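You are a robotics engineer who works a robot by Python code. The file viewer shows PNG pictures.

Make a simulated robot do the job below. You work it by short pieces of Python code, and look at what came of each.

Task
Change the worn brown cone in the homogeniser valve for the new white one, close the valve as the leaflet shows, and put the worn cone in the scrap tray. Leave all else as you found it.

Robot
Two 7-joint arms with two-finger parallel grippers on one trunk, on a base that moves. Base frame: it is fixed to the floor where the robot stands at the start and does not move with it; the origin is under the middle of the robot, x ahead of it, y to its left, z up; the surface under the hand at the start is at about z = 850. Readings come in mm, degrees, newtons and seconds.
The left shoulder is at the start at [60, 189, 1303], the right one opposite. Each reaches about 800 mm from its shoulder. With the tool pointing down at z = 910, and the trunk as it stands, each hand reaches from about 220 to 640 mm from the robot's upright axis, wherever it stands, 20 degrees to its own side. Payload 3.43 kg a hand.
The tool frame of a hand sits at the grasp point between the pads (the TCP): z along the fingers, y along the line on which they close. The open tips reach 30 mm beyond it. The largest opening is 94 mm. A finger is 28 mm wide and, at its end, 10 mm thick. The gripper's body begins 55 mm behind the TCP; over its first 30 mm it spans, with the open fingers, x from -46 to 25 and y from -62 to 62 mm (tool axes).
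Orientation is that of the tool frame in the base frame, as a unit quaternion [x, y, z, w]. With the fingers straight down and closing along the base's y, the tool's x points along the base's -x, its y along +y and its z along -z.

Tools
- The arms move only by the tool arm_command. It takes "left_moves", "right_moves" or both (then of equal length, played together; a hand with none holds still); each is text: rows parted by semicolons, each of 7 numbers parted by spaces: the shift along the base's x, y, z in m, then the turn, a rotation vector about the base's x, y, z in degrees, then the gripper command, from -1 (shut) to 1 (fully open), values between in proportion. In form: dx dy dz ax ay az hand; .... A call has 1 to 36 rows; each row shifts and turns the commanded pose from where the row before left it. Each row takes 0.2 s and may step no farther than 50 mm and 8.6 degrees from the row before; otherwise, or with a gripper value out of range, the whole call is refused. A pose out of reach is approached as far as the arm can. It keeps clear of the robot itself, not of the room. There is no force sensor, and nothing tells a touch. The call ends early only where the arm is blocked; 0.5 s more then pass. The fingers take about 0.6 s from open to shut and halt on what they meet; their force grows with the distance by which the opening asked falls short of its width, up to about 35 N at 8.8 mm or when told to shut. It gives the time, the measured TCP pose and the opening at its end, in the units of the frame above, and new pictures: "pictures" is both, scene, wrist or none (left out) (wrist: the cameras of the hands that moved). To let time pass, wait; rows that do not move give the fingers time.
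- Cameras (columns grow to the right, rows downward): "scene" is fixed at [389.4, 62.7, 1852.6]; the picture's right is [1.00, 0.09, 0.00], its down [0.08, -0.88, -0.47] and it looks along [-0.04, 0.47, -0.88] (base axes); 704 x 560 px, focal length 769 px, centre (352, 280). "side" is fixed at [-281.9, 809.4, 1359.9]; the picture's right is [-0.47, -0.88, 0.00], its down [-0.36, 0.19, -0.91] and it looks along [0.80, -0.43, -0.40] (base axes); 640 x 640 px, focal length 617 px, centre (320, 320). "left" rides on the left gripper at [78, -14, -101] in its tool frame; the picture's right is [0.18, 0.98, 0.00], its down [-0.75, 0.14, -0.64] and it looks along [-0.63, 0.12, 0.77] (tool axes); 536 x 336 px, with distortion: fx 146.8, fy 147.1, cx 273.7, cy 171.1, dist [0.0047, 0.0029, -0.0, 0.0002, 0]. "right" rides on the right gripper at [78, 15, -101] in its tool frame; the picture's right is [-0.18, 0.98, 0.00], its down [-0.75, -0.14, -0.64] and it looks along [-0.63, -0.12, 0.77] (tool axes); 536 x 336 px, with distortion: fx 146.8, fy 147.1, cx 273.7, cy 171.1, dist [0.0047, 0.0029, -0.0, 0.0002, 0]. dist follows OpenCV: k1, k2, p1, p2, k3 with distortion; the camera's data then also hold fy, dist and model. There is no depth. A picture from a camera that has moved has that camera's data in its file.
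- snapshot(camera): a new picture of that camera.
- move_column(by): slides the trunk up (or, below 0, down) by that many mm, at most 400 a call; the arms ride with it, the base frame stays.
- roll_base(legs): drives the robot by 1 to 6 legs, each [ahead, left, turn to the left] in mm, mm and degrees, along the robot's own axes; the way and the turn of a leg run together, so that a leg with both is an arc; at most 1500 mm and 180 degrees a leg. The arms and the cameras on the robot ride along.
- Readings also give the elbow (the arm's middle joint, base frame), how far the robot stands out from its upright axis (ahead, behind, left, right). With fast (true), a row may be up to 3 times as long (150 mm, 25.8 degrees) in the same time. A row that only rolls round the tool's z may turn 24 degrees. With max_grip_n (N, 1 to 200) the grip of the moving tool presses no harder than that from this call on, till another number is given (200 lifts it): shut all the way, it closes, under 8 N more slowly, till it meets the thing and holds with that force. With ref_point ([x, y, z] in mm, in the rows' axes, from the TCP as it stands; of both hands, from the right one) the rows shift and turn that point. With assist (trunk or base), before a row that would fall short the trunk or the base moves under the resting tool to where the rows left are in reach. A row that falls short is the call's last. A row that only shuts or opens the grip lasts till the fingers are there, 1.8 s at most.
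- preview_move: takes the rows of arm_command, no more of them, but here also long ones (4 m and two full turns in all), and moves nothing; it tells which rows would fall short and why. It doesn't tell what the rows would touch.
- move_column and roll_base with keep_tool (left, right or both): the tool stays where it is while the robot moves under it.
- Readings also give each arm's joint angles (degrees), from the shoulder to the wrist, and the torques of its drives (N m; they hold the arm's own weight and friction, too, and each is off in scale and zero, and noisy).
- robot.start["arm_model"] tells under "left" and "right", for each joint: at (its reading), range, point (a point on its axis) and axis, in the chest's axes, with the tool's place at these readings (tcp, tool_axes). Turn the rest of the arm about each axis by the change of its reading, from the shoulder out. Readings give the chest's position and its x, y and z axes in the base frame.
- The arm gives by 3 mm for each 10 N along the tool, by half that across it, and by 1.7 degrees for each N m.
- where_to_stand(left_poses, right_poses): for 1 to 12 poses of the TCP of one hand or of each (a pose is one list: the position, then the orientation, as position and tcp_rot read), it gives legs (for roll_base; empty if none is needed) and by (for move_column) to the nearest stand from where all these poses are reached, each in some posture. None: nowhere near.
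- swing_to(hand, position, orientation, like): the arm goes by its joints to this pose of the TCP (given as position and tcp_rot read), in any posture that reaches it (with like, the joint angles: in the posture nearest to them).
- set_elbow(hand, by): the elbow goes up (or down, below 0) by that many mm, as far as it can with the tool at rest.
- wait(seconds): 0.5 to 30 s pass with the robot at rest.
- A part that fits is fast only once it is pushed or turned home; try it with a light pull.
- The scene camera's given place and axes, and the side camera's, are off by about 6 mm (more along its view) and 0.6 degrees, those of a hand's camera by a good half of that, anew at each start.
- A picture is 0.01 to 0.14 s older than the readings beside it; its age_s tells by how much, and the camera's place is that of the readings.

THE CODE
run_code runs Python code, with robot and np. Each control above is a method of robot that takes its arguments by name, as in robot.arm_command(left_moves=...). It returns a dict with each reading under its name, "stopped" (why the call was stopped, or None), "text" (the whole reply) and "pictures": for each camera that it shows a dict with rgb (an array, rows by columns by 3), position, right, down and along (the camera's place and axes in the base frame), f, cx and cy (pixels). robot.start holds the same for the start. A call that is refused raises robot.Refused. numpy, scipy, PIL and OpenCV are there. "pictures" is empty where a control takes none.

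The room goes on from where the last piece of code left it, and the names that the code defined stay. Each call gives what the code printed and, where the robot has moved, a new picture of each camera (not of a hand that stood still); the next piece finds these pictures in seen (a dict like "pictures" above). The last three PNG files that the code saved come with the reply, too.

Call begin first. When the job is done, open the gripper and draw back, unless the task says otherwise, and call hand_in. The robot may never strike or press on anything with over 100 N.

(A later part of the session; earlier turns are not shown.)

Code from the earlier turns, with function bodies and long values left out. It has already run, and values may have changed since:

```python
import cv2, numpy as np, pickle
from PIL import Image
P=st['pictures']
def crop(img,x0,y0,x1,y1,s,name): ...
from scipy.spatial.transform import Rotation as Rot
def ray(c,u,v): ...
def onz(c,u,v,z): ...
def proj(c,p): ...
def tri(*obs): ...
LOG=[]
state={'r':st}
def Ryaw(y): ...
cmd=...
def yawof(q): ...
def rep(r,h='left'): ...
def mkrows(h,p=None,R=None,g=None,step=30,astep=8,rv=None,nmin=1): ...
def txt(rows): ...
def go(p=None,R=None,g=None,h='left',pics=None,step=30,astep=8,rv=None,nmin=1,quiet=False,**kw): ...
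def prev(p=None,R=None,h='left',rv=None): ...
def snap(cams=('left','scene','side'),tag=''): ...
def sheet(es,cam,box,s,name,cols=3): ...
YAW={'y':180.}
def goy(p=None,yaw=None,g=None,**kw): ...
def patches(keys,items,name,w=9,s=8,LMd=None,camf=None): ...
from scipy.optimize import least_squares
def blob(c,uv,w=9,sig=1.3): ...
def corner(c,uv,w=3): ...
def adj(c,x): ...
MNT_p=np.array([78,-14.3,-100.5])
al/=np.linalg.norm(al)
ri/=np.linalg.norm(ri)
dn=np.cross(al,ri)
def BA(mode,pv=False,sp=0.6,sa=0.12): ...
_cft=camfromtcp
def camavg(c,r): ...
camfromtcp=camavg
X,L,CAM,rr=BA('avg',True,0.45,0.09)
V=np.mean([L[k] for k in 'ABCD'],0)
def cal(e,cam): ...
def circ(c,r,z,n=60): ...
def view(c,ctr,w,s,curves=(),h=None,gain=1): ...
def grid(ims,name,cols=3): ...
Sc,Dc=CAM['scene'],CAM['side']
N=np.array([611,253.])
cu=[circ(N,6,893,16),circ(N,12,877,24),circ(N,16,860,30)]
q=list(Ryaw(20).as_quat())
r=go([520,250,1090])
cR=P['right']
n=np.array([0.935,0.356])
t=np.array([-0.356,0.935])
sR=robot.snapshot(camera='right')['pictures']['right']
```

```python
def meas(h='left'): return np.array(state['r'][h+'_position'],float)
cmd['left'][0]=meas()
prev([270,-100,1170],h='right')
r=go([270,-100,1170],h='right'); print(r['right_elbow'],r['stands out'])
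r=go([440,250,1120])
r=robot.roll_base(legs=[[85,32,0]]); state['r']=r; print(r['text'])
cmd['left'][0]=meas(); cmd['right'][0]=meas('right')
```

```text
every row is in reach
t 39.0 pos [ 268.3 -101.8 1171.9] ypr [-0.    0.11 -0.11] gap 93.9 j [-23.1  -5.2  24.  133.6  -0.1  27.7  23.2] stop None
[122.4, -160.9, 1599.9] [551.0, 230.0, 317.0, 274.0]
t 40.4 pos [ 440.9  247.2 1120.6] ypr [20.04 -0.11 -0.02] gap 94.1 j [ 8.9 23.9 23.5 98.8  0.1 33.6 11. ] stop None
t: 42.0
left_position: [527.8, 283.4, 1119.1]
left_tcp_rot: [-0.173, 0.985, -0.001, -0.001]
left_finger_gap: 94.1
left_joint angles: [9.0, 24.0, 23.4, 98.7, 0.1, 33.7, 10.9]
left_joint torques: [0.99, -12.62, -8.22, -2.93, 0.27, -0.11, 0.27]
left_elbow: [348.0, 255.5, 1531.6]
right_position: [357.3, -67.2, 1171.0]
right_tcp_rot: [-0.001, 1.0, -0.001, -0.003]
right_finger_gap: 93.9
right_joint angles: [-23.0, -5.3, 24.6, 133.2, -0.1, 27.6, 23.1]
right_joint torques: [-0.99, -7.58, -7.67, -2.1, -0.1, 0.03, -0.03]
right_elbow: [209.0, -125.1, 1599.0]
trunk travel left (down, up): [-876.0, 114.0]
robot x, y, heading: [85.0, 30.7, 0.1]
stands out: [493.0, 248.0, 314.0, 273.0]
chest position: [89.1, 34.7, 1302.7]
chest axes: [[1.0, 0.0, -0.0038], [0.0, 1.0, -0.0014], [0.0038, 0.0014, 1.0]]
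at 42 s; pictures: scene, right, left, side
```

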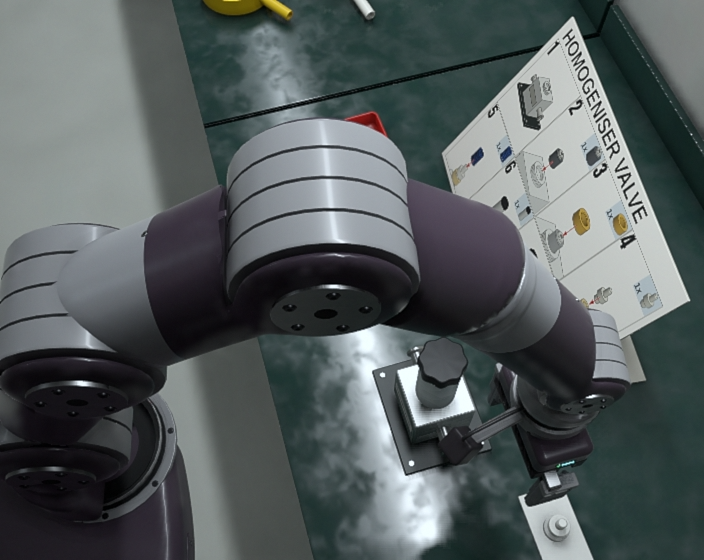

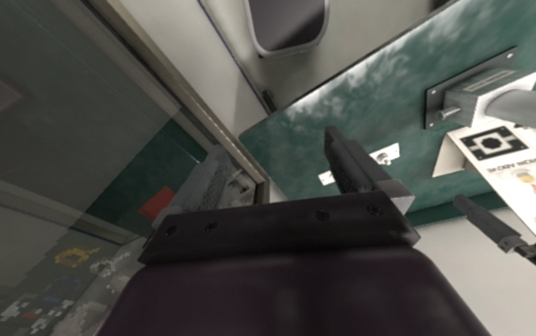

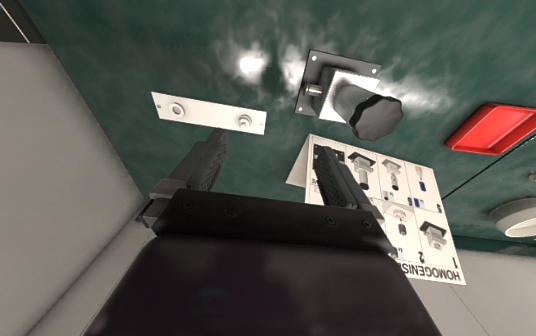

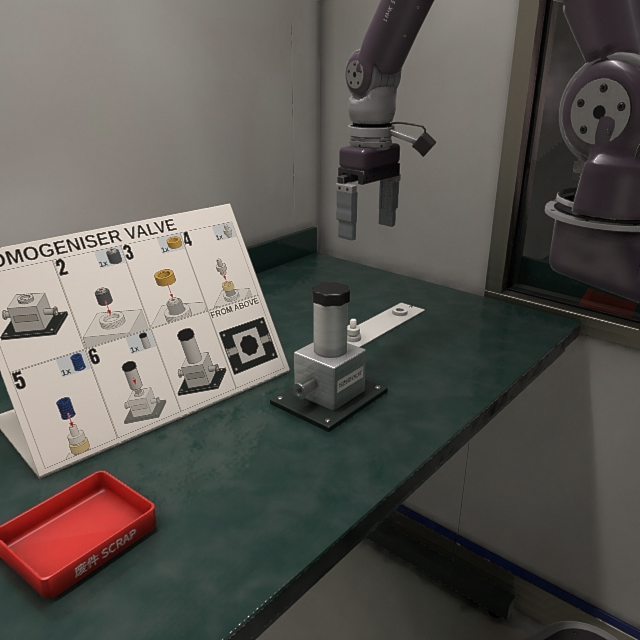

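```python
def locate(e,verbose=True,keys='ABCD',extra=('k1','k2','k3','k4','L1')):
    c=cal(e,'left'); obs=[]
    H,W=c['rgb'].shape[:2]
    for k in list(keys)+list(extra):
        if (L[k]-c['position'])@c['along']<20: continue
        uv=proj(c,L[k])
        if not(10<uv[0]<W-10 and 10<uv[1]<185): continue
        try: o=blob(c,uv,3) if k in 'ABCD' else corner(c,uv)
        except Exception: continue
        if k in 'ABCD':
            g=c['rgb'].astype(float).mean(2); u,v=np.round(o).astype(int)
            if g[v,u]-np.percentile(g[v-4:v+5,u-4:u+5],60)<45: continue
        elif np.linalg.norm(o-uv)<1e-3: continue
        if np.linalg.norm(o-uv)<3.5: obs.append((k,o))
    def f(x):
        d=adj(c,np.r_[0,0,0,x[3:]]); d['position']=d['position']+x[:3]
        return np.concatenate([(proj(d,L[k])-o)/.2 for k,o in obs]+[x[:3]/1.5,x[3:]/.1])
    s=least_squares(f,np.zeros(6),loss='cauchy')
    res=f(s.x)[:2*len(obs)].reshape(-1,2)*.2
    d=adj(c,np.r_[0,0,0,s.x[3:]]); d['position']=d['position']+s.x[:3]
    # tcp from camera
    Rt=Rot.from_quat(e['r']['left_tcp_rot'])
    Mt=np.array([ri,dn,al]).T; Mt2=Mt@Rot.from_rotvec(np.radians(X[3:6])).as_matrix(); pm=MNT_p+Mt@X[:3]
    Rm=np.array([d['right'],d['down'],d['along']]).T@Mt2.T
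    tcp=d['position']-Rm@pm
    if verbose: print('vis tcp',tcp,'read',np.array(e['r']['left_position']),'shift',s.x[:3],[(k,float(np.linalg.norm(r).round(1))) for (k,o),r in zip(obs,res)])
    d['tcp']=tcp; d['Rt']=Rm
    return d
for i in (2,5,10): locate(LOG[i])
e=snap(); locate(e)
goy([453.2,392.1,1090],20.5); e=snap(); locate(e)
goy(None,-24.5); e=snap(); locate(e)
goy(None,-69.5); e=snap(); locate(e)
goy(None,-114.5); e=snap(); locate(e)
```

```text
vis tcp [ 460.03  392.66 1090.67] read [ 460.8  392.5 1090.8] shift [-0.2   0.41 -0.14] [('A', 0.2), ('B', 0.2), ('D', 0.3), ('k1', 3.1), ('k2', 0.1), ('k3', 0.2), ('k4', 0.2)]
vis tcp [ 459.45  393.89 1091.29] read [ 459.   394.3 1091.4] shift [ 0.02 -0.39 -0.16] [('A', 0.1), ('B', 0.0), ('C', 0.3), ('k1', 0.1), ('k2', 0.1), ('L1', 0.0)]
vis tcp [606.76 260.19 959.14] read [606.  260.2 959.9] shift [0.18 0.55 0.07] [('C', 0.1), ('k1', 0.0), ('k2', 0.3), ('k3', 0.0), ('k4', 0.1), ('L1', 0.1)]
vis tcp [ 528.75  282.46 1118.43] read [ 527.8  283.4 1119.1] shift [ 0.43 -0.26 -0.35] [('A', 0.1), ('B', 0.0), ('C', 0.1), ('k1', 0.3), ('k2', 0.2), ('k3', 0.1), ('k4', 0.2), ('L1', 0.2)]
t 43.6 pos [ 451.4  391.1 1091.9] ypr [20.51 -0.21 -0.15] gap 94.1 j [ 28.8  21.6  28.4 104.9   0.2  24.7  -8.6] stop None
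vis tcp [ 451.06  390.05 1090.75] read [ 451.4  391.1 1091.9] shift [-0.62 -0.19 -0.74] [('A', 0.0), ('B', 0.0), ('C', 0.2), ('D', 0.1), ('k1', 0.1), ('k3', 0.0), ('k4', 0.1)]
t 45.9 pos [ 452.3  390.4 1089.6] ypr [-24.24  -0.52  -0.24] gap 94.1 j [ 28.9  21.7  28.6 104.5   1.   25.1 -54. ] stop None
vis tcp [ 452.21  389.76 1090.57] read [ 452.3  390.4 1089.6] shift [-0.07  0.    0.7 ] [('A', 0.1), ('B', 0.0), ('D', 0.1), ('k1', 0.2), ('k2', 0.2)]
t 47.6 pos [ 451.8  390.6 1089.4] ypr [-69.8   -0.25   0.04] gap 94.1 j [ 28.9  21.6  28.9 104.3   0.6  25.2 -99. ] stop None
vis tcp [ 451.65  389.94 1091.47] read [ 451.8  390.6 1089.4] shift [ 0.18 -0.25  1.34] [('A', 0.1), ('B', 2.1), ('D', 0.0), ('k1', 0.2), ('k2', 0.4), ('L1', 0.1)]
t 49.2 pos [ 452.1  390.2 1089.4] ypr [-114.75   -0.23   -0.28] gap 94.1 j [  28.6   21.6   29.1  103.9   -0.2   25.7 -143.2] stop None
vis tcp [ 451.87  389.92 1091.26] read [ 452.1  390.2 1089.4] shift [0.34 0.11 1.12] [('A', 0.1), ('C', 0.1), ('D', 0.0), ('k1', 0.1), ('k2', 0.2), ('k4', 0.2), ('L1', 0.3)]
at 49 s; pictures: scene, right, left, side
```

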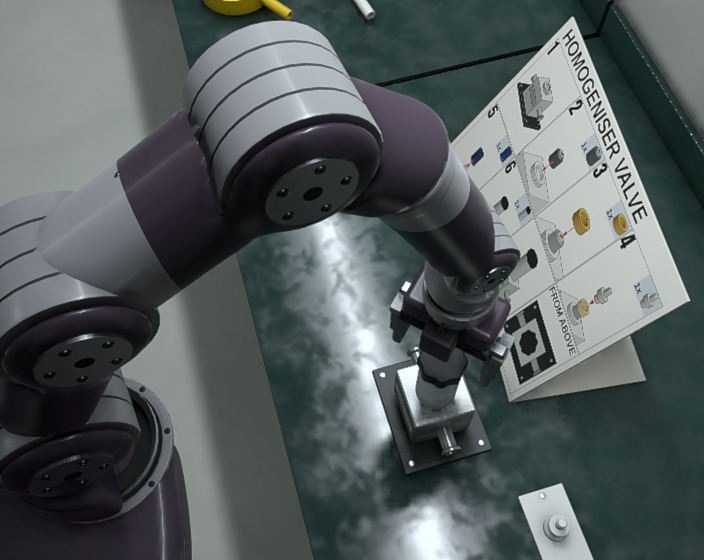

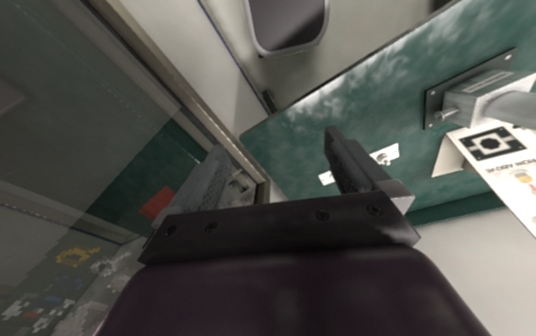

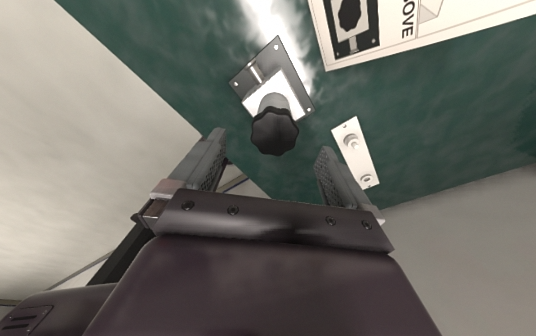

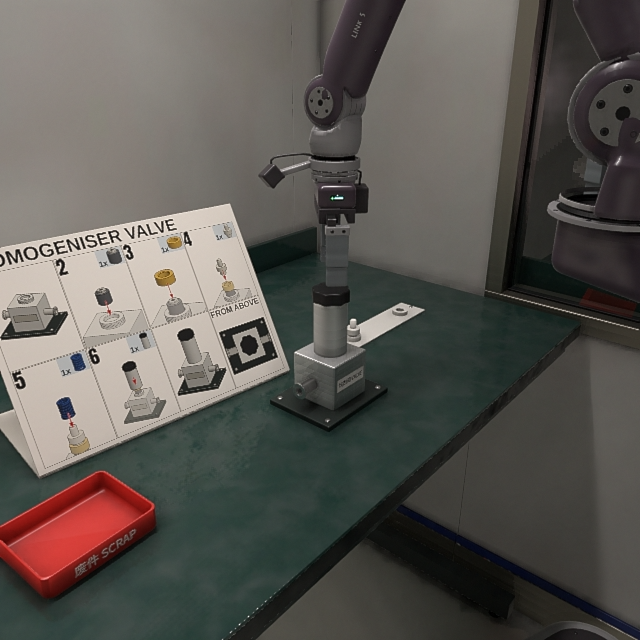

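```python
cmd['left'][0]=np.array([451.8,390.0,1090.8])
V=np.array([453.2,392.1])
goy([*V,1024],step=20); e=snap(); c=locate(e)
print(state['r']['left_joint torques'])
def tri3(e,ctr,name='a.png',curves=(),w=(60,60,60),s=(4,4,4),c=None,gain=1.3):
    c=c or cal(e,'left')
    grid([view(cal(e,'scene'),ctr,w[0],s[0],curves,gain=gain),view(cal(e,'side'),ctr,w[1],s[1],curves,gain=gain),view(c,ctr,w[2],s[2],curves,gain=gain)],name)
tri3(e,[*V,1010],w=(60,60,80),s=(4,4,3))
```

```text
t 50.3 pos [ 453.7  391.6 1024.3] ypr [-114.49   -0.23   -0.28] gap 94.1 j [  28.7   31.1   33.    98.8   -0.2   17.4 -143.1] stop None
vis tcp [ 452.53  391.27 1024.75] read [ 453.7  391.6 1024.3] shift [-1.28  0.01  0.29] [('A', 0.1), ('C', 0.0), ('D', 0.1), ('k1', 0.1), ('k2', 0.2), ('L1', 0.3)]
[0.86, -12.26, -7.49, -1.58, 0.17, -0.16, 0.32]
at 50 s; pictures: scene, left, side, a.png
```

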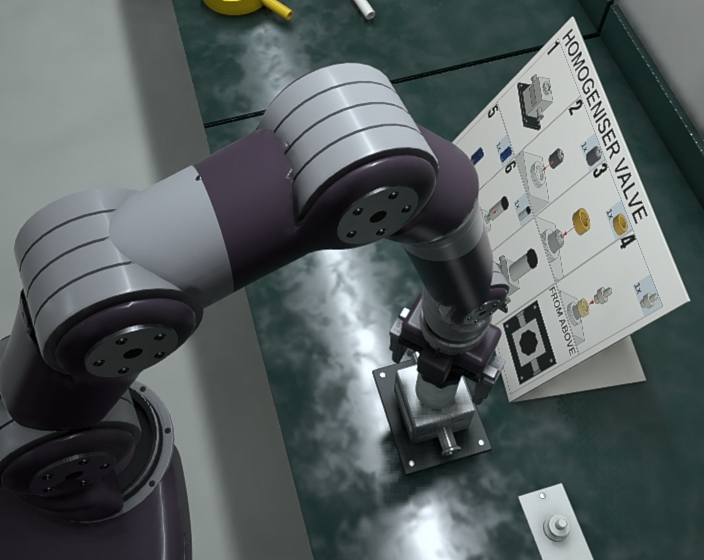

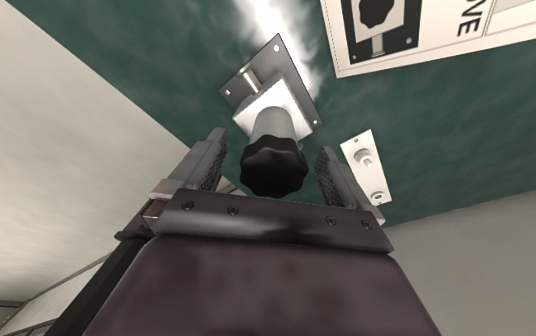

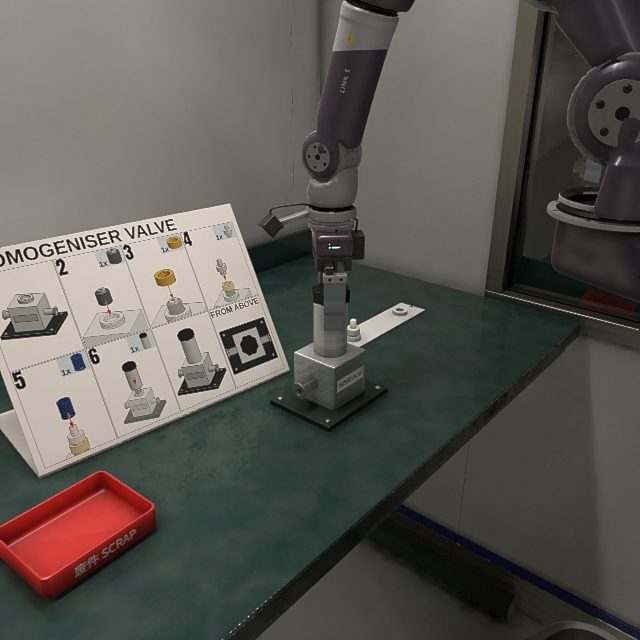

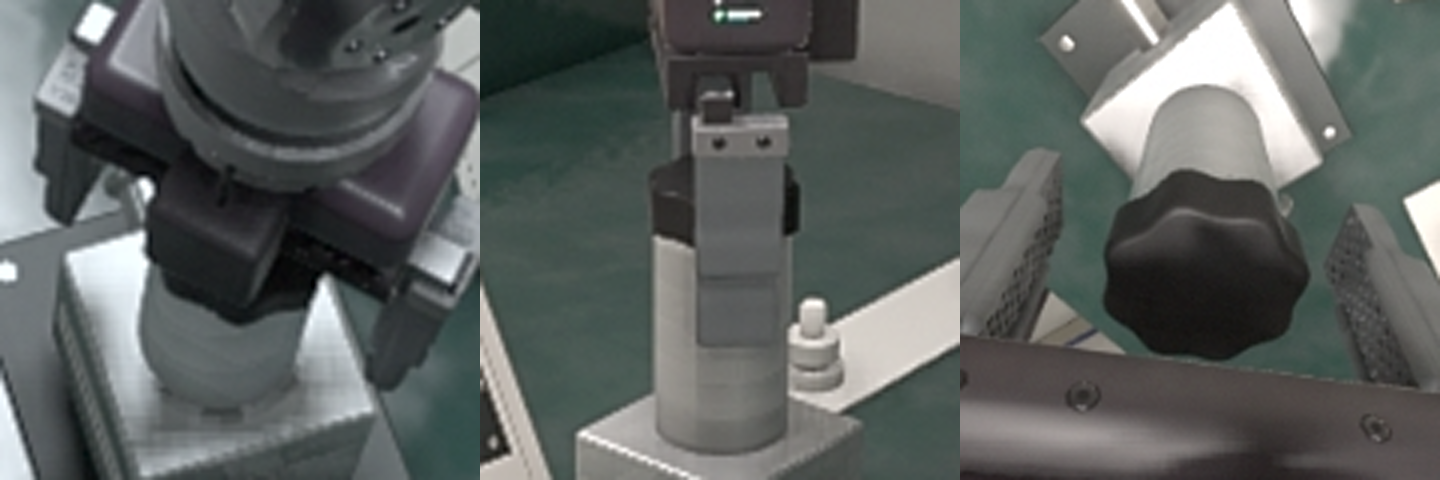

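```python
cmd['left'][0]=cmd['left'][0]-[0.3,0.6,0]
def tq(): return np.array(state['r']['left_joint torques'])
goy([*V,1024])
goy(g=-1); print(tq())
E_closed=snap()
for yw in (-109.5,-104.5,-94.5,-69.5):
    goy(None,yw,astep=4); print(tq())
e=snap(); c=locate(e); tri3(e,[*V,1000],w=(60,60,80),s=(4,4,3))
```

```text
t 50.7 pos [ 453.4  392.1 1024.4] ypr [-114.49   -0.13   -0.22] gap 94.1 j [  28.8   31.1   33.    98.7   -0.2   17.3 -143.2] stop None
t 51.8 pos [ 453.6  392.  1024.3] ypr [-114.49   -0.29   -0.19] gap 56.8 j [  28.9   31.2   33.    98.6   -0.1   17.5 -143.4] stop None
[  1.43 -12.12  -8.43  -2.45   0.13  -0.16   0.25]
t 52.5 pos [ 453.6  392.  1024.4] ypr [-110.2    -0.28   -0.2 ] gap 57.2 j [  28.9   31.2   33.    98.6    0.    17.5 -139.2] stop None
[  1.68 -12.31  -8.22  -2.56   0.36  -0.27   0.64]
t 53.1 pos [ 453.6  392.  1024.4] ypr [-104.95   -0.27   -0.21] gap 57.2 j [  28.9   31.2   33.    98.6    0.1   17.5 -134.1] stop None
[  1.54 -12.18  -8.3   -2.63   0.54  -0.14   0.52]
t 54.0 pos [ 453.6  392.  1024.4] ypr [-94.78  -0.33  -0.15] gap 57.2 j [  29.    31.2   33.    98.6    0.3   17.5 -124. ] stop None
[  1.43 -12.25  -8.39  -2.67   0.04  -0.18   0.5 ]
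t 55.6 pos [ 453.6  392.  1024.5] ypr [-69.8   -0.29  -0.22] gap 57.2 j [ 29.   31.1  33.1  98.6   0.8  17.4 -99.5] stop None
[  1.34 -12.43  -8.09  -2.35   0.19  -0.34   0.26]
vis tcp [ 452.77  391.4  1024.58] read [ 453.6  392.  1024.5] shift [-0.65 -0.23  0.35] [('A', 0.2), ('D', 0.1), ('L1', 0.1)]
at 56 s; pictures: scene, left, side, a.png
```

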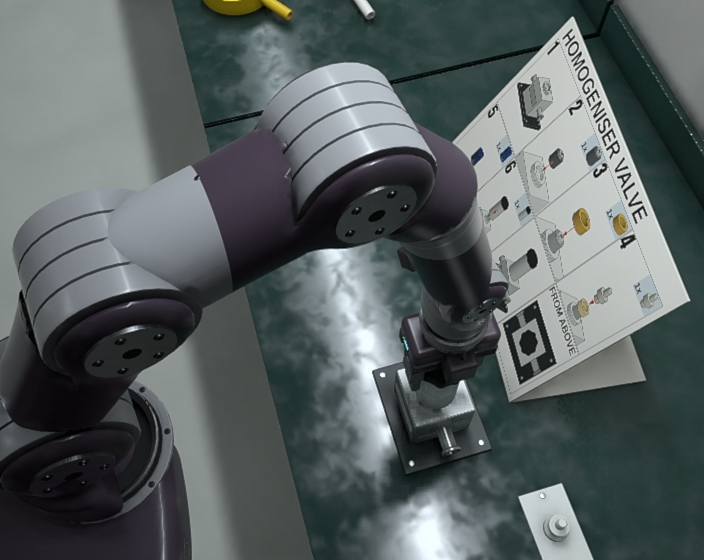

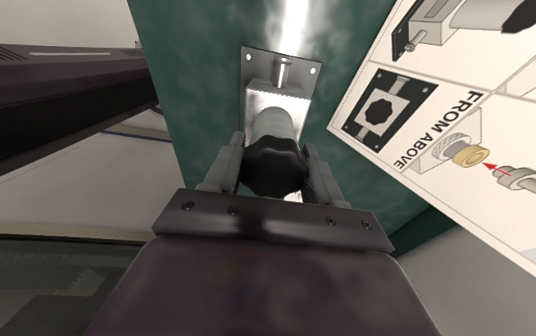

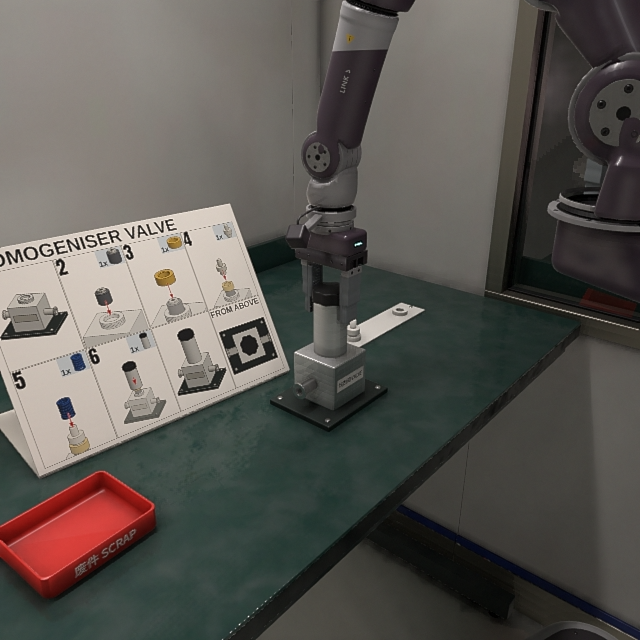

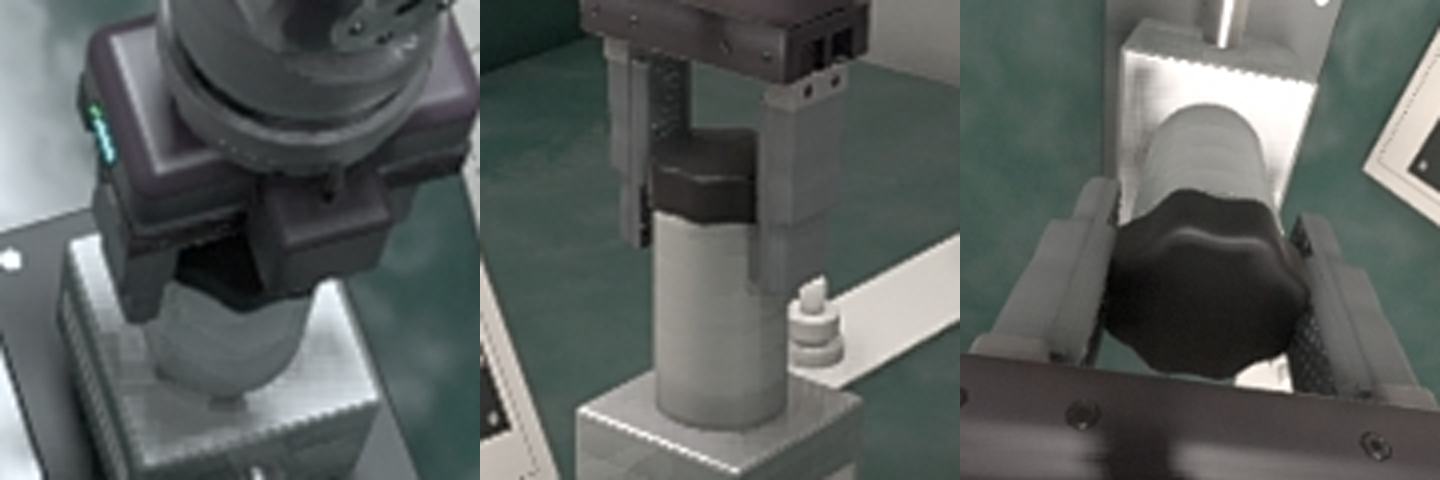

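```python
e1=LOG[-1]
goy(None,-47); print(tq()); e2=snap()
goy([*V,1025],20.5); print(tq()); e3=snap()
goy([*V,1026],110.5); print(tq()); e4=snap()
es=[E_closed,e1,e2,e3,e4]
sheet(es,'left',(220,90,330,210),4,'a.png',3)
sheet(es,'side',(295,270,365,370),5,'b.png',5)
```

```text
t 56.6 pos [ 453.6  392.1 1024.6] ypr [-46.77  -0.3   -0.12] gap 57.2 j [ 29.1  31.1  33.1  98.7   1.1  17.2 -76.9] stop None
[  1.4  -12.12  -7.93  -2.47   0.09  -0.38   0.38]
t 58.7 pos [ 454.7  391.6 1024.4] ypr [20.39 -0.32 -0.17] gap 57.2 j [29.1 30.9 33.  99.2  0.9 16.6 -9.5] stop None
[  1.26 -13.08  -9.03  -3.08  -0.01  -0.41   0.37]
t 61.4 pos [ 454.7  391.5 1024.8] ypr [110.78  -0.22  -0.12] gap 57.2 j [28.8 30.7 33.3 99.1 -0.7 16.7 82.6] stop None
[  1.33 -13.1   -9.53  -3.24   0.18  -0.15   0.29]
at 61 s; pictures: scene, left, side, a.png, b.png
```

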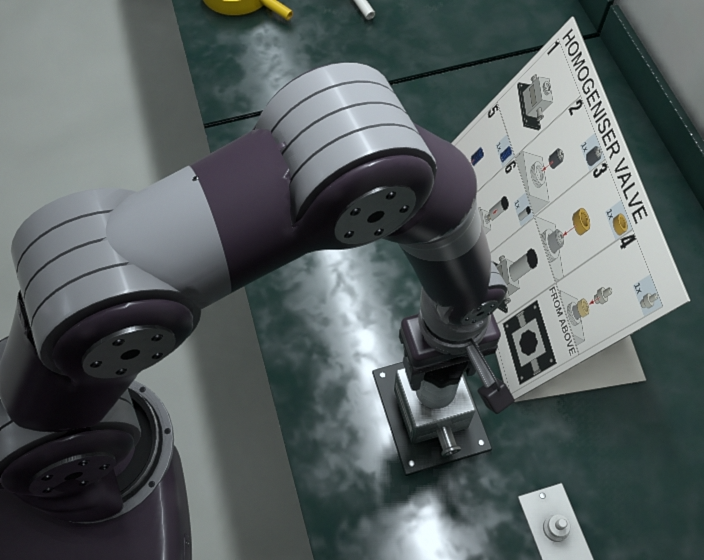

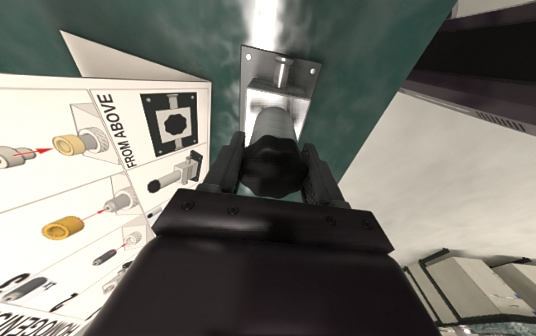

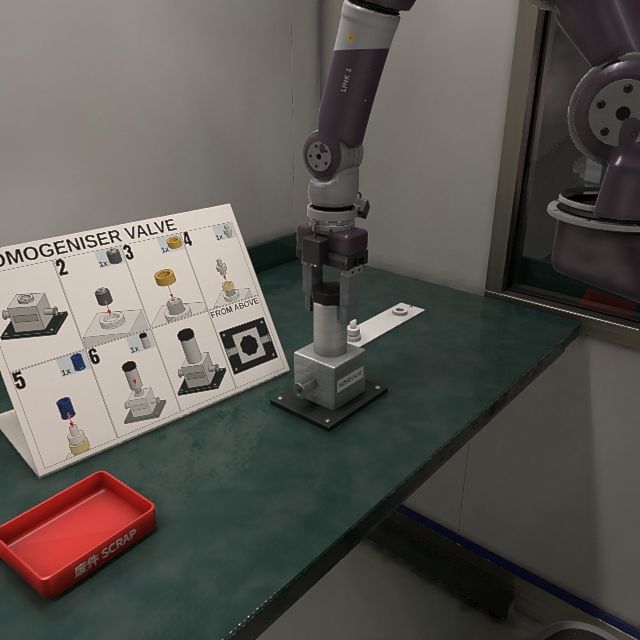

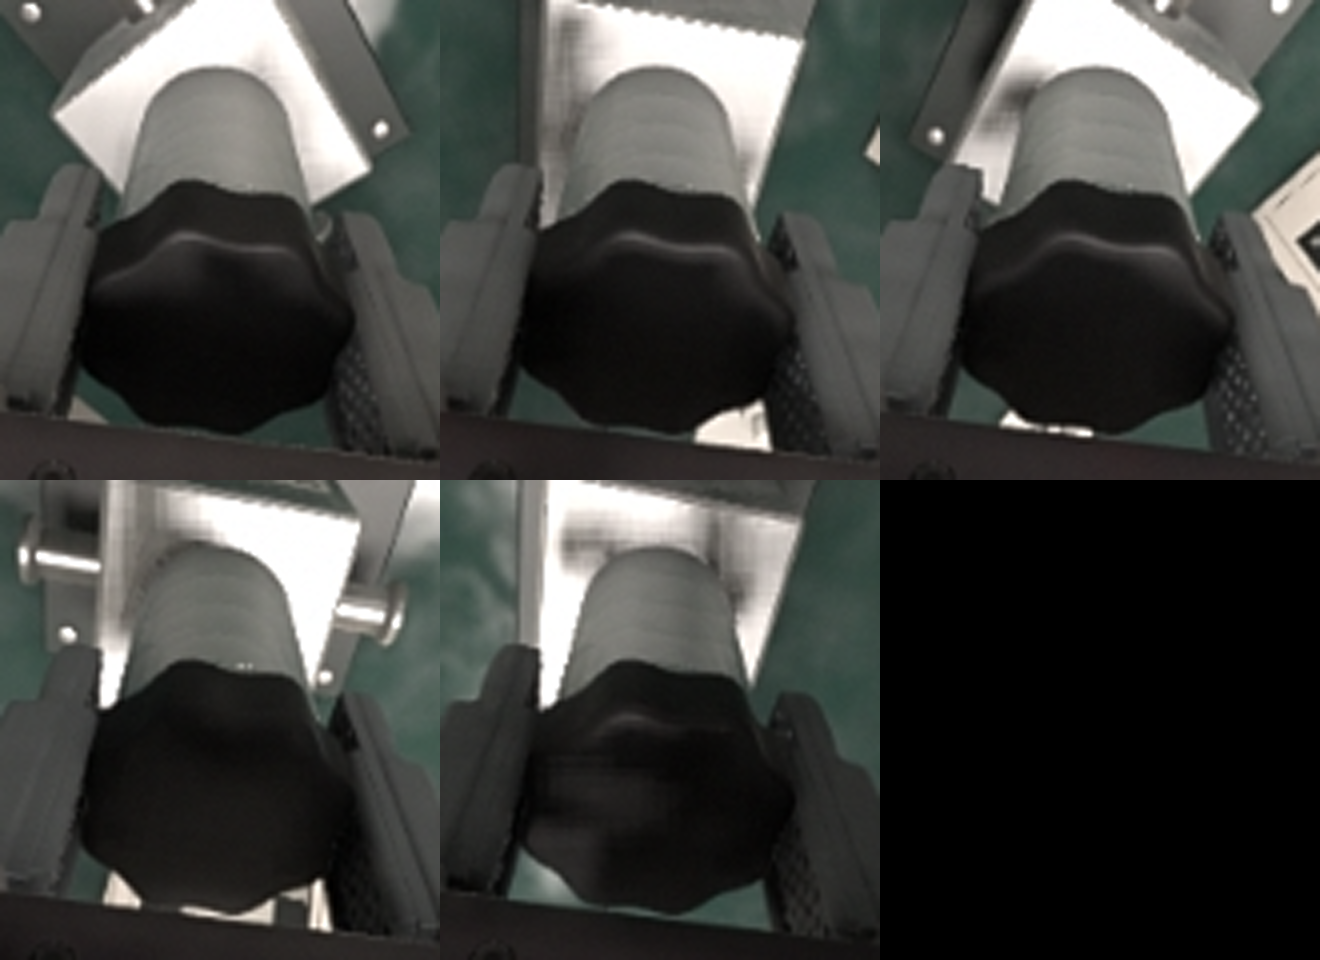

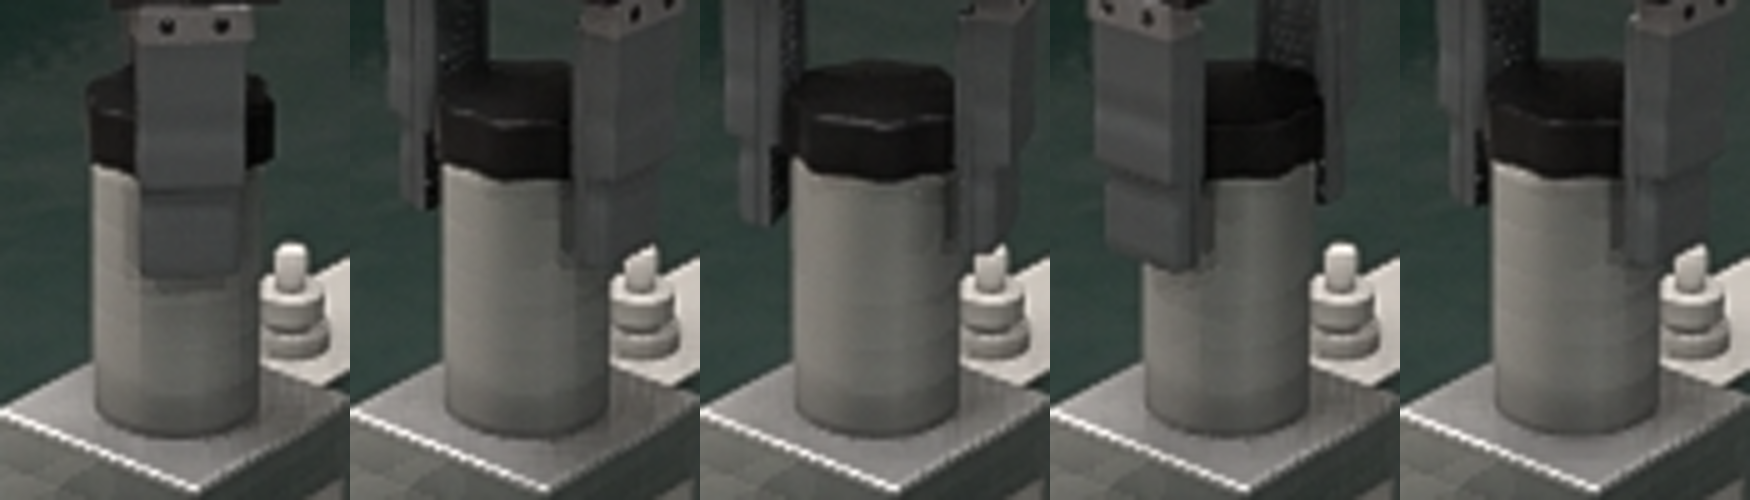

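```python
goy([*V,1026],155.5); print(tq())
goy([*V,1026],190.5); print(tq())
goy([*V,1029]); print(tq()); e5=snap()
sheet([E_closed,e4,e5],'side',(295,270,365,370),6,'b.png',3)
```

```text
t 62.9 pos [ 453.5  391.9 1024.8] ypr [155.51  -0.14  -0.09] gap 57.2 j [ 28.7  30.5  33.7  98.6  -1.1  17.1 127.9] stop None
[  1.37 -12.76  -9.3   -3.12   0.16  -0.18   0.26]
t 64.2 pos [ 453.5  391.9 1024.9] ypr [-169.44   -0.21   -0.25] gap 57.2 j [ 28.7  30.4  34.   98.2  -0.9  17.6 162.8] stop None
[  1.33 -13.39  -9.59  -3.18   0.1   -0.24   0.3 ]
t 64.7 pos [ 453.5  391.9 1024.9] ypr [-169.44   -0.32   -0.26] gap 57.2 j [ 28.7  30.2  34.   98.3  -0.9  17.5 162.9] stop None
[  1.45 -15.54 -10.77  -3.8    0.02  -0.31   0.37]
at 65 s; pictures: scene, left, side, b.png
```

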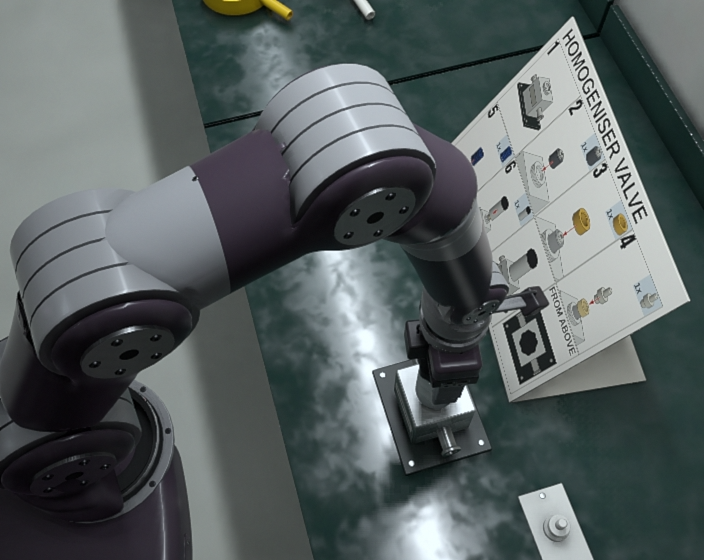

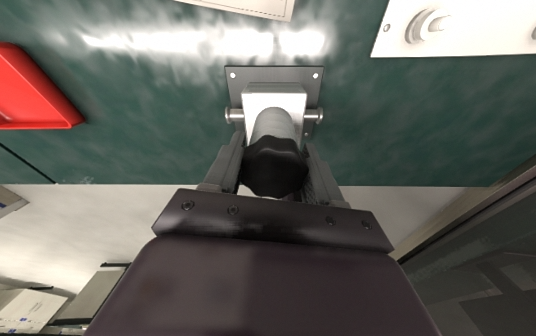

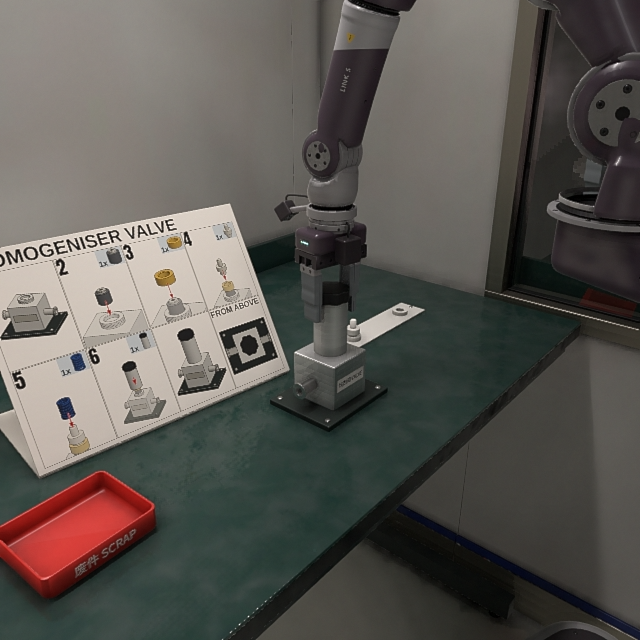

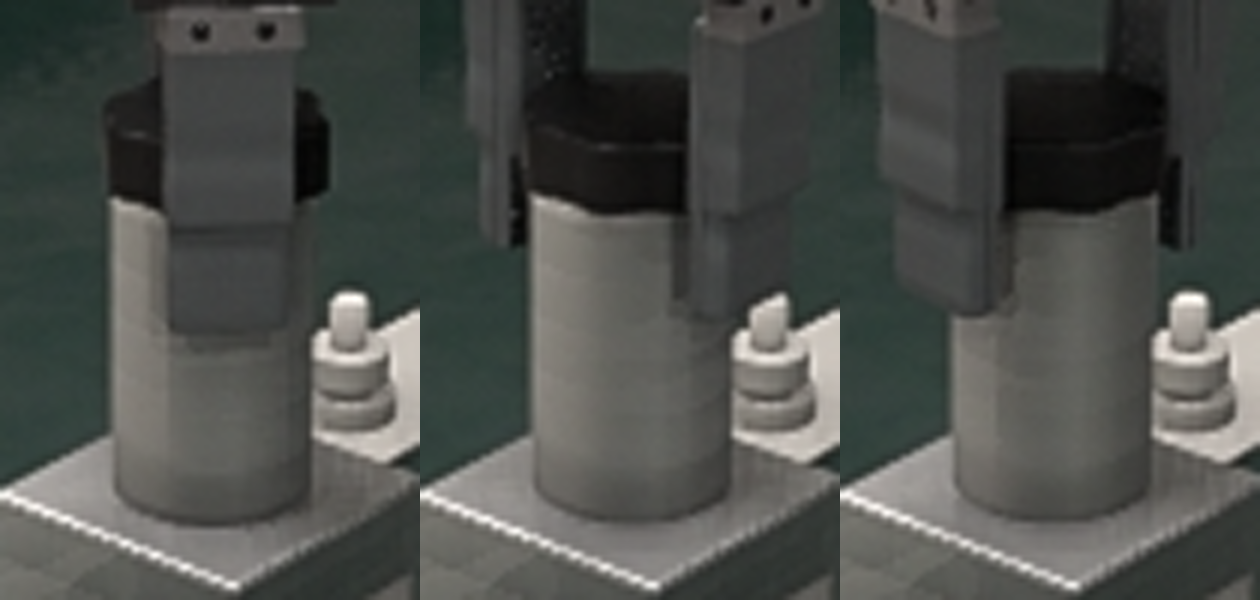

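```python
TURN={'a':305.}
def regrip(yaw,z):
    goy([*V,z],quiet=True); goy(g=0.75,quiet=True); goy(None,yaw,quiet=True); goy(g=-1)
def unscrew(zc):
    z0=meas()[2]
    while YAW['y']<190:
        goy([*V,zc+2.5],YAW['y']+45,astep=6,quiet=True); TURN['a']+=45
        print(TURN['a'],meas(),state['r']['left_finger_gap'],tq())
        if meas()[2]-z0>1.8: print('risen'); return True
    return False
regrip(-124.5,1024.7)
free=unscrew(1024.7)
```

```text
t 75.6 pos [ 454.5  392.2 1024.6] ypr [-124.82   -0.41   -0.21] gap 57.7 j [  29.    30.2   34.8   97.3    0.    18.1 -153.8] stop None
350.0 [ 454.2  392.2 1024.8] 57.7 [  1.74 -15.12 -10.86  -3.64   0.06  -0.21   0.37]
395.0 [ 454.   392.1 1025. ] 57.7 [  1.54 -14.7  -10.22  -3.36   0.1   -0.58   0.33]
440.0 [ 452.6  390.9 1024.2] 57.7 [  1.39 -14.42 -10.04  -3.27   0.18  -0.31   0.33]
485.0 [ 452.8  390.7 1024.4] 57.7 [  1.36 -14.29 -10.    -3.41   0.09  -0.33   0.34]
530.0 [ 453.1  390.6 1024.6] 57.7 [  1.36 -14.34 -10.04  -3.42   0.08  -0.29   0.36]
575.0 [ 453.5  392.6 1025.3] 57.7 [  1.5  -14.34 -10.01  -3.46   0.12  -0.45   0.4 ]
620.0 [ 453.5  392.8 1025.5] 57.7 [  1.43 -13.57  -9.67  -3.61   0.1   -0.45   0.34]
at 89 s; pictures: scene, side
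```

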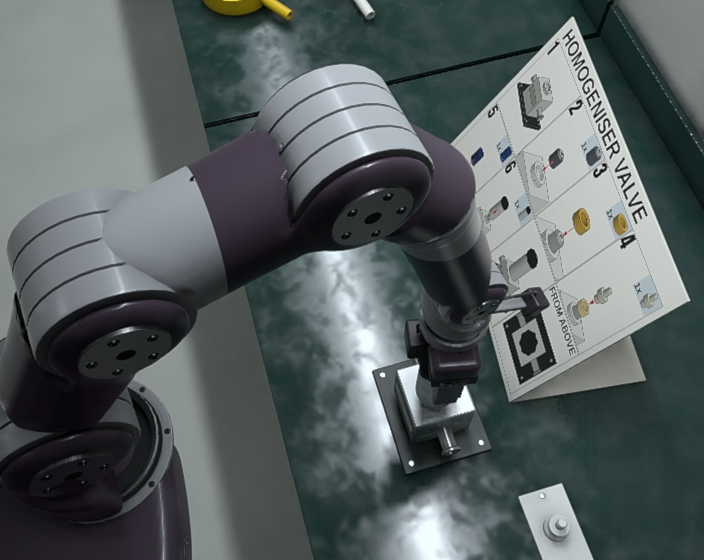

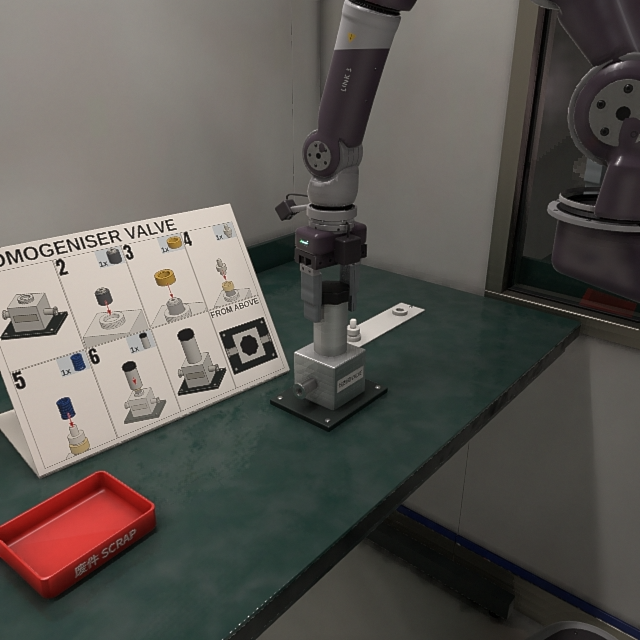

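```python
e6=snap()
regrip(-124.5,1025)
free=unscrew(1025); e7=snap()
sheet([LOG[0],e5,e6,e7],'side',(305,275,360,370),7,'b.png',4)
```

```text
t 99.6 pos [ 453.4  393.1 1025.4] ypr [-125.33   -0.41   -0.21] gap 57.5 j [  28.9   30.3   34.6   97.4    0.    18.  -154.3] stop None
665.0 [ 452.8  393.2 1025.7] 57.1 [  0.44 -14.53  -9.61  -2.89   0.23  -0.41   0.37]
710.0 [ 452.3  392.3 1024.3] 57.1 [  0.65 -14.38 -10.13  -3.47   0.23  -0.3    0.39]
755.0 [ 452.7  392.5 1025.8] 57.1 [  1.28 -14.49 -10.04  -3.77   0.05  -0.86   0.34]
800.0 [ 453.   392.1 1026. ] 57.1 [  1.82 -13.46  -9.89  -3.61  -0.1   -0.64   0.39]
845.0 [ 453.6  392.6 1026.3] 57.1 [  2.02 -14.02 -10.04  -3.69  -0.1   -0.52   0.35]
890.0 [ 454.   392.9 1026.5] 57.1 [  1.98 -13.21  -8.57  -2.04   0.03  -0.09   0.37]
935.0 [ 455.4  392.6 1026.5] 57.4 [  1.88 -13.24  -8.63  -2.5    0.03   0.04   0.35]
at 113 s; pictures: scene, side, b.png
```

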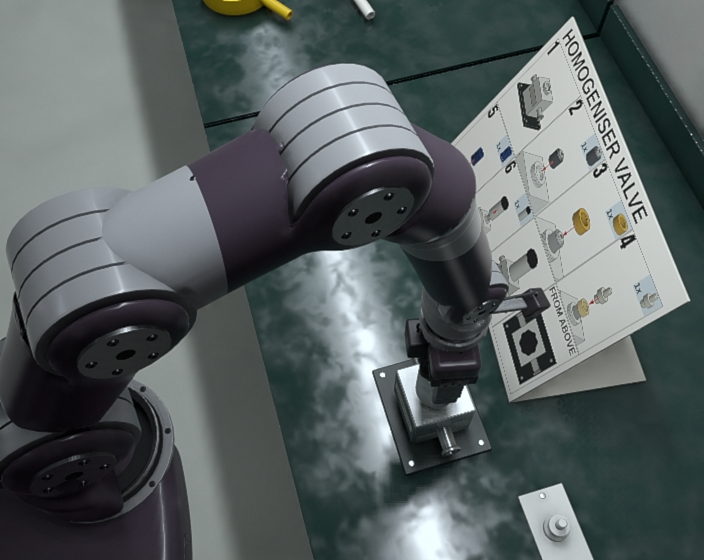

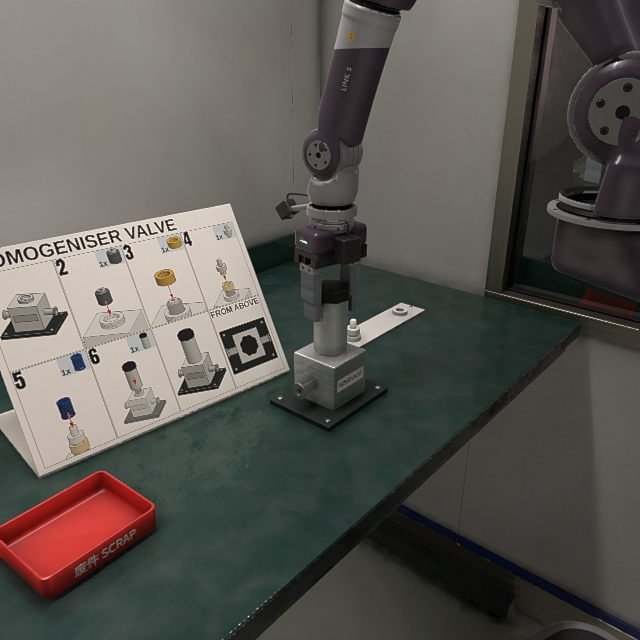

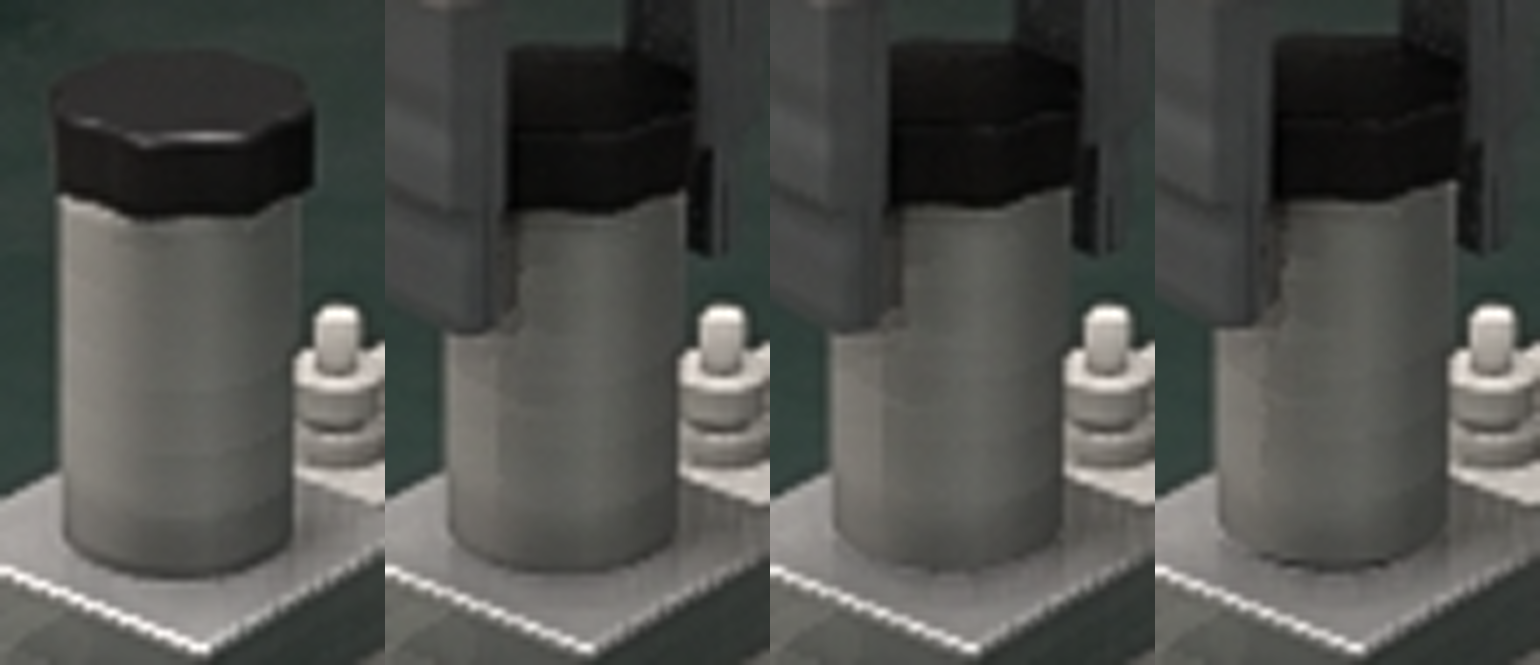

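```python
goy([*V,1031]); print(tq())
if meas()[2]>1028.5:
    goy([*V,1036]); print(tq())
e8=snap(); c=locate(e8)
sheet([LOG[0],e7,e8],'side',(305,275,360,370),7,'b.png',3)
```

```text
t 113.6 pos [ 455.4  392.6 1026.5] ypr [-170.6     0.13   -0.22] gap 57.4 j [ 28.8  29.3  35.3  97.9  -0.6  17.3 161.2] stop None
[  2.24 -15.5  -10.32  -2.83   0.05   0.07   0.24]
vis tcp [ 453.33  392.15 1026.19] read [ 455.4  392.6 1026.5] shift [-1.11 -0.05  0.24] [('B', 0.4), ('C', 0.1), ('D', 0.1), ('k1', 0.1), ('L1', 2.1)]
at 114 s; pictures: scene, side, b.png
```

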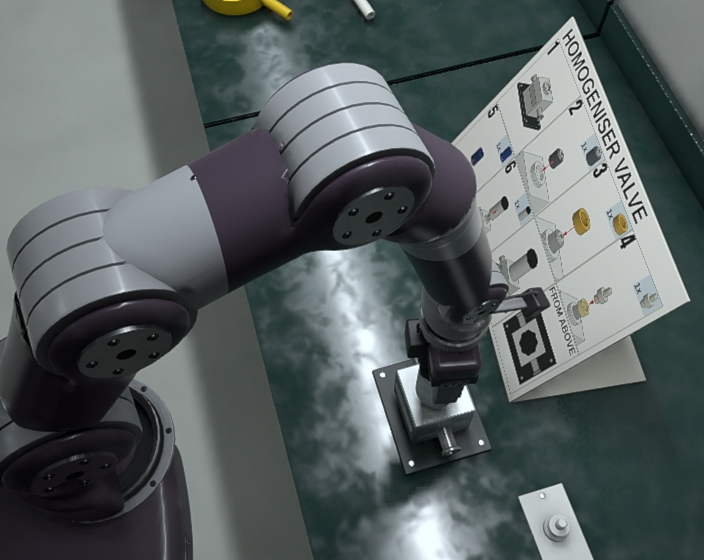

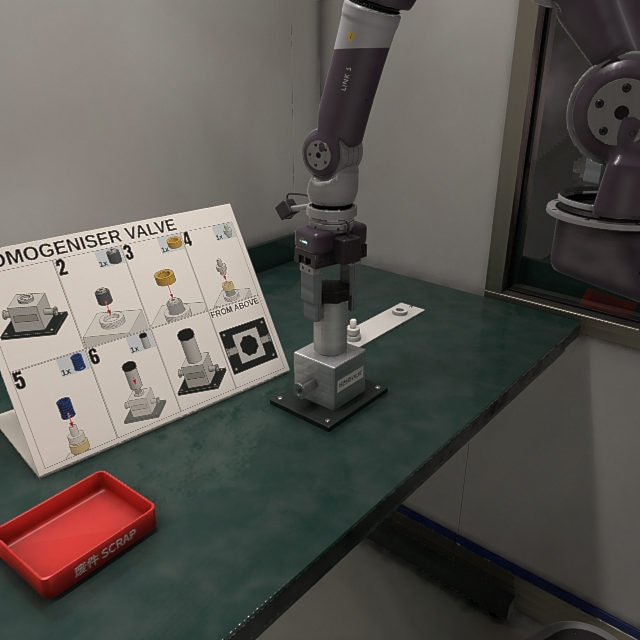

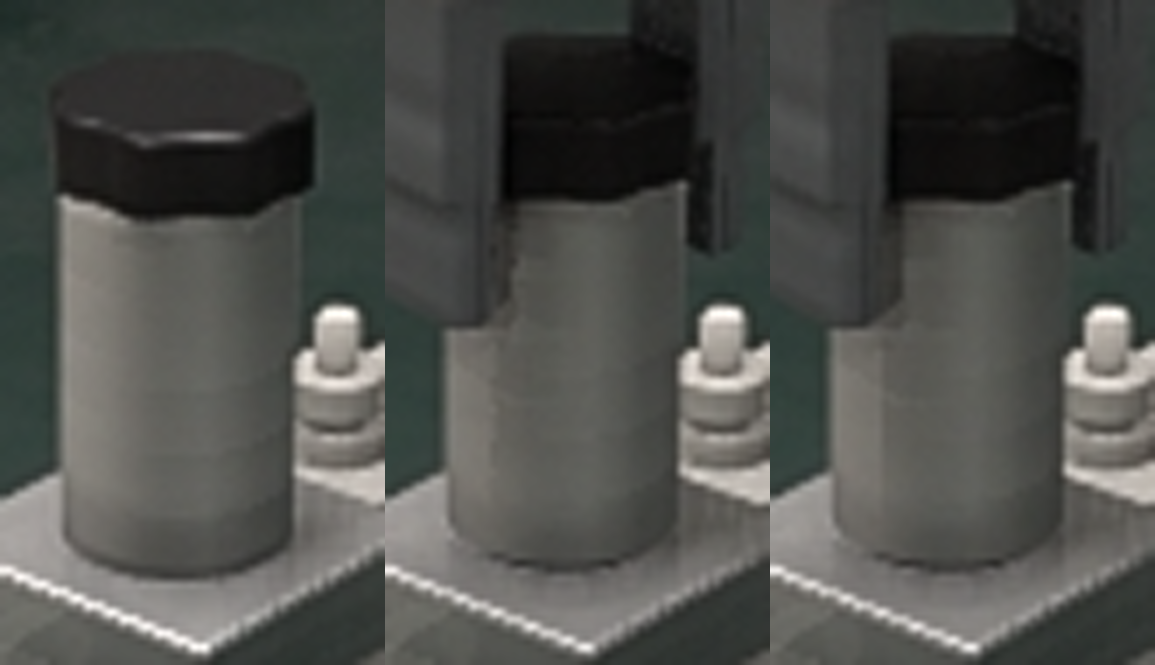

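```python
goy([*V,1026.3],quiet=True)
def unscrew(zc,pull=3.5):
    z0=meas()[2]; a0=TURN['a']
    while YAW['y']<190:
        zz=zc+(TURN['a']+45-a0)/360*1.4
        goy([*V,zz+pull],YAW['y']+45,astep=6,quiet=True); TURN['a']+=45
        print(TURN['a'],meas(),'exp %.1f'%zz,state['r']['left_finger_gap'],tq(),yawof(state['r']['left_tcp_rot']))
        if meas()[2]-zz>2.0: print('risen'); return True
    return False
regrip(-124.5,1027.5)
free=unscrew(1027.5); e9=snap()
sheet([LOG[0],e8,e9],'side',(305,275,360,370),7,'b.png',3)
```

```text
t 125.0 pos [ 455.1  391.7 1028.8] ypr [-125.59   -0.25   -0.26] gap 57.5 j [  28.7   29.6   35.1   97.2   -0.7   18.3 -153.7] stop None
980.0 [ 454.7  391.8 1029. ] exp 1027.7 57.5 [  0.69 -14.94 -10.68  -3.55   0.31  -0.26   0.36] [-80.59  -0.22  -0.26]
1025.0 [ 453.2  392.6 1028.5] exp 1027.8 57.5 [  1.94 -15.3  -11.49  -4.25   0.22  -0.48   0.26] [-35.53  -0.1   -0.33]
1070.0 [ 453.1  392.2 1028.7] exp 1028.0 57.5 [  1.14 -16.24 -11.88  -4.95   0.16  -1.17   0.25] [ 9.06  0.25 -0.21]
1115.0 [ 455.4  391.9 1028.7] exp 1028.2 57.5 [  1.53 -15.68 -11.11  -3.96   0.01  -0.63   0.39] [54.36  0.05 -0.1 ]
1160.0 [ 455.7  391.9 1028.9] exp 1028.4 57.5 [  1.37 -14.67 -10.9   -4.12   0.07  -0.65   0.33] [99.08 -0.07 -0.09]
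1205.0 [ 455.9  392.1 1029.1] exp 1028.5 57.5 [  2.67 -15.49 -10.41  -3.05   0.06   0.06   0.32] [144.11  -0.04  -0.11]
1250.0 [ 453.6  391.4 1029. ] exp 1028.7 57.5 [  2.16 -14.3   -9.94  -3.26   0.05  -0.13   0.34] [-170.94    0.12   -0.11]
at 139 s; pictures: scene, side, b.png
```

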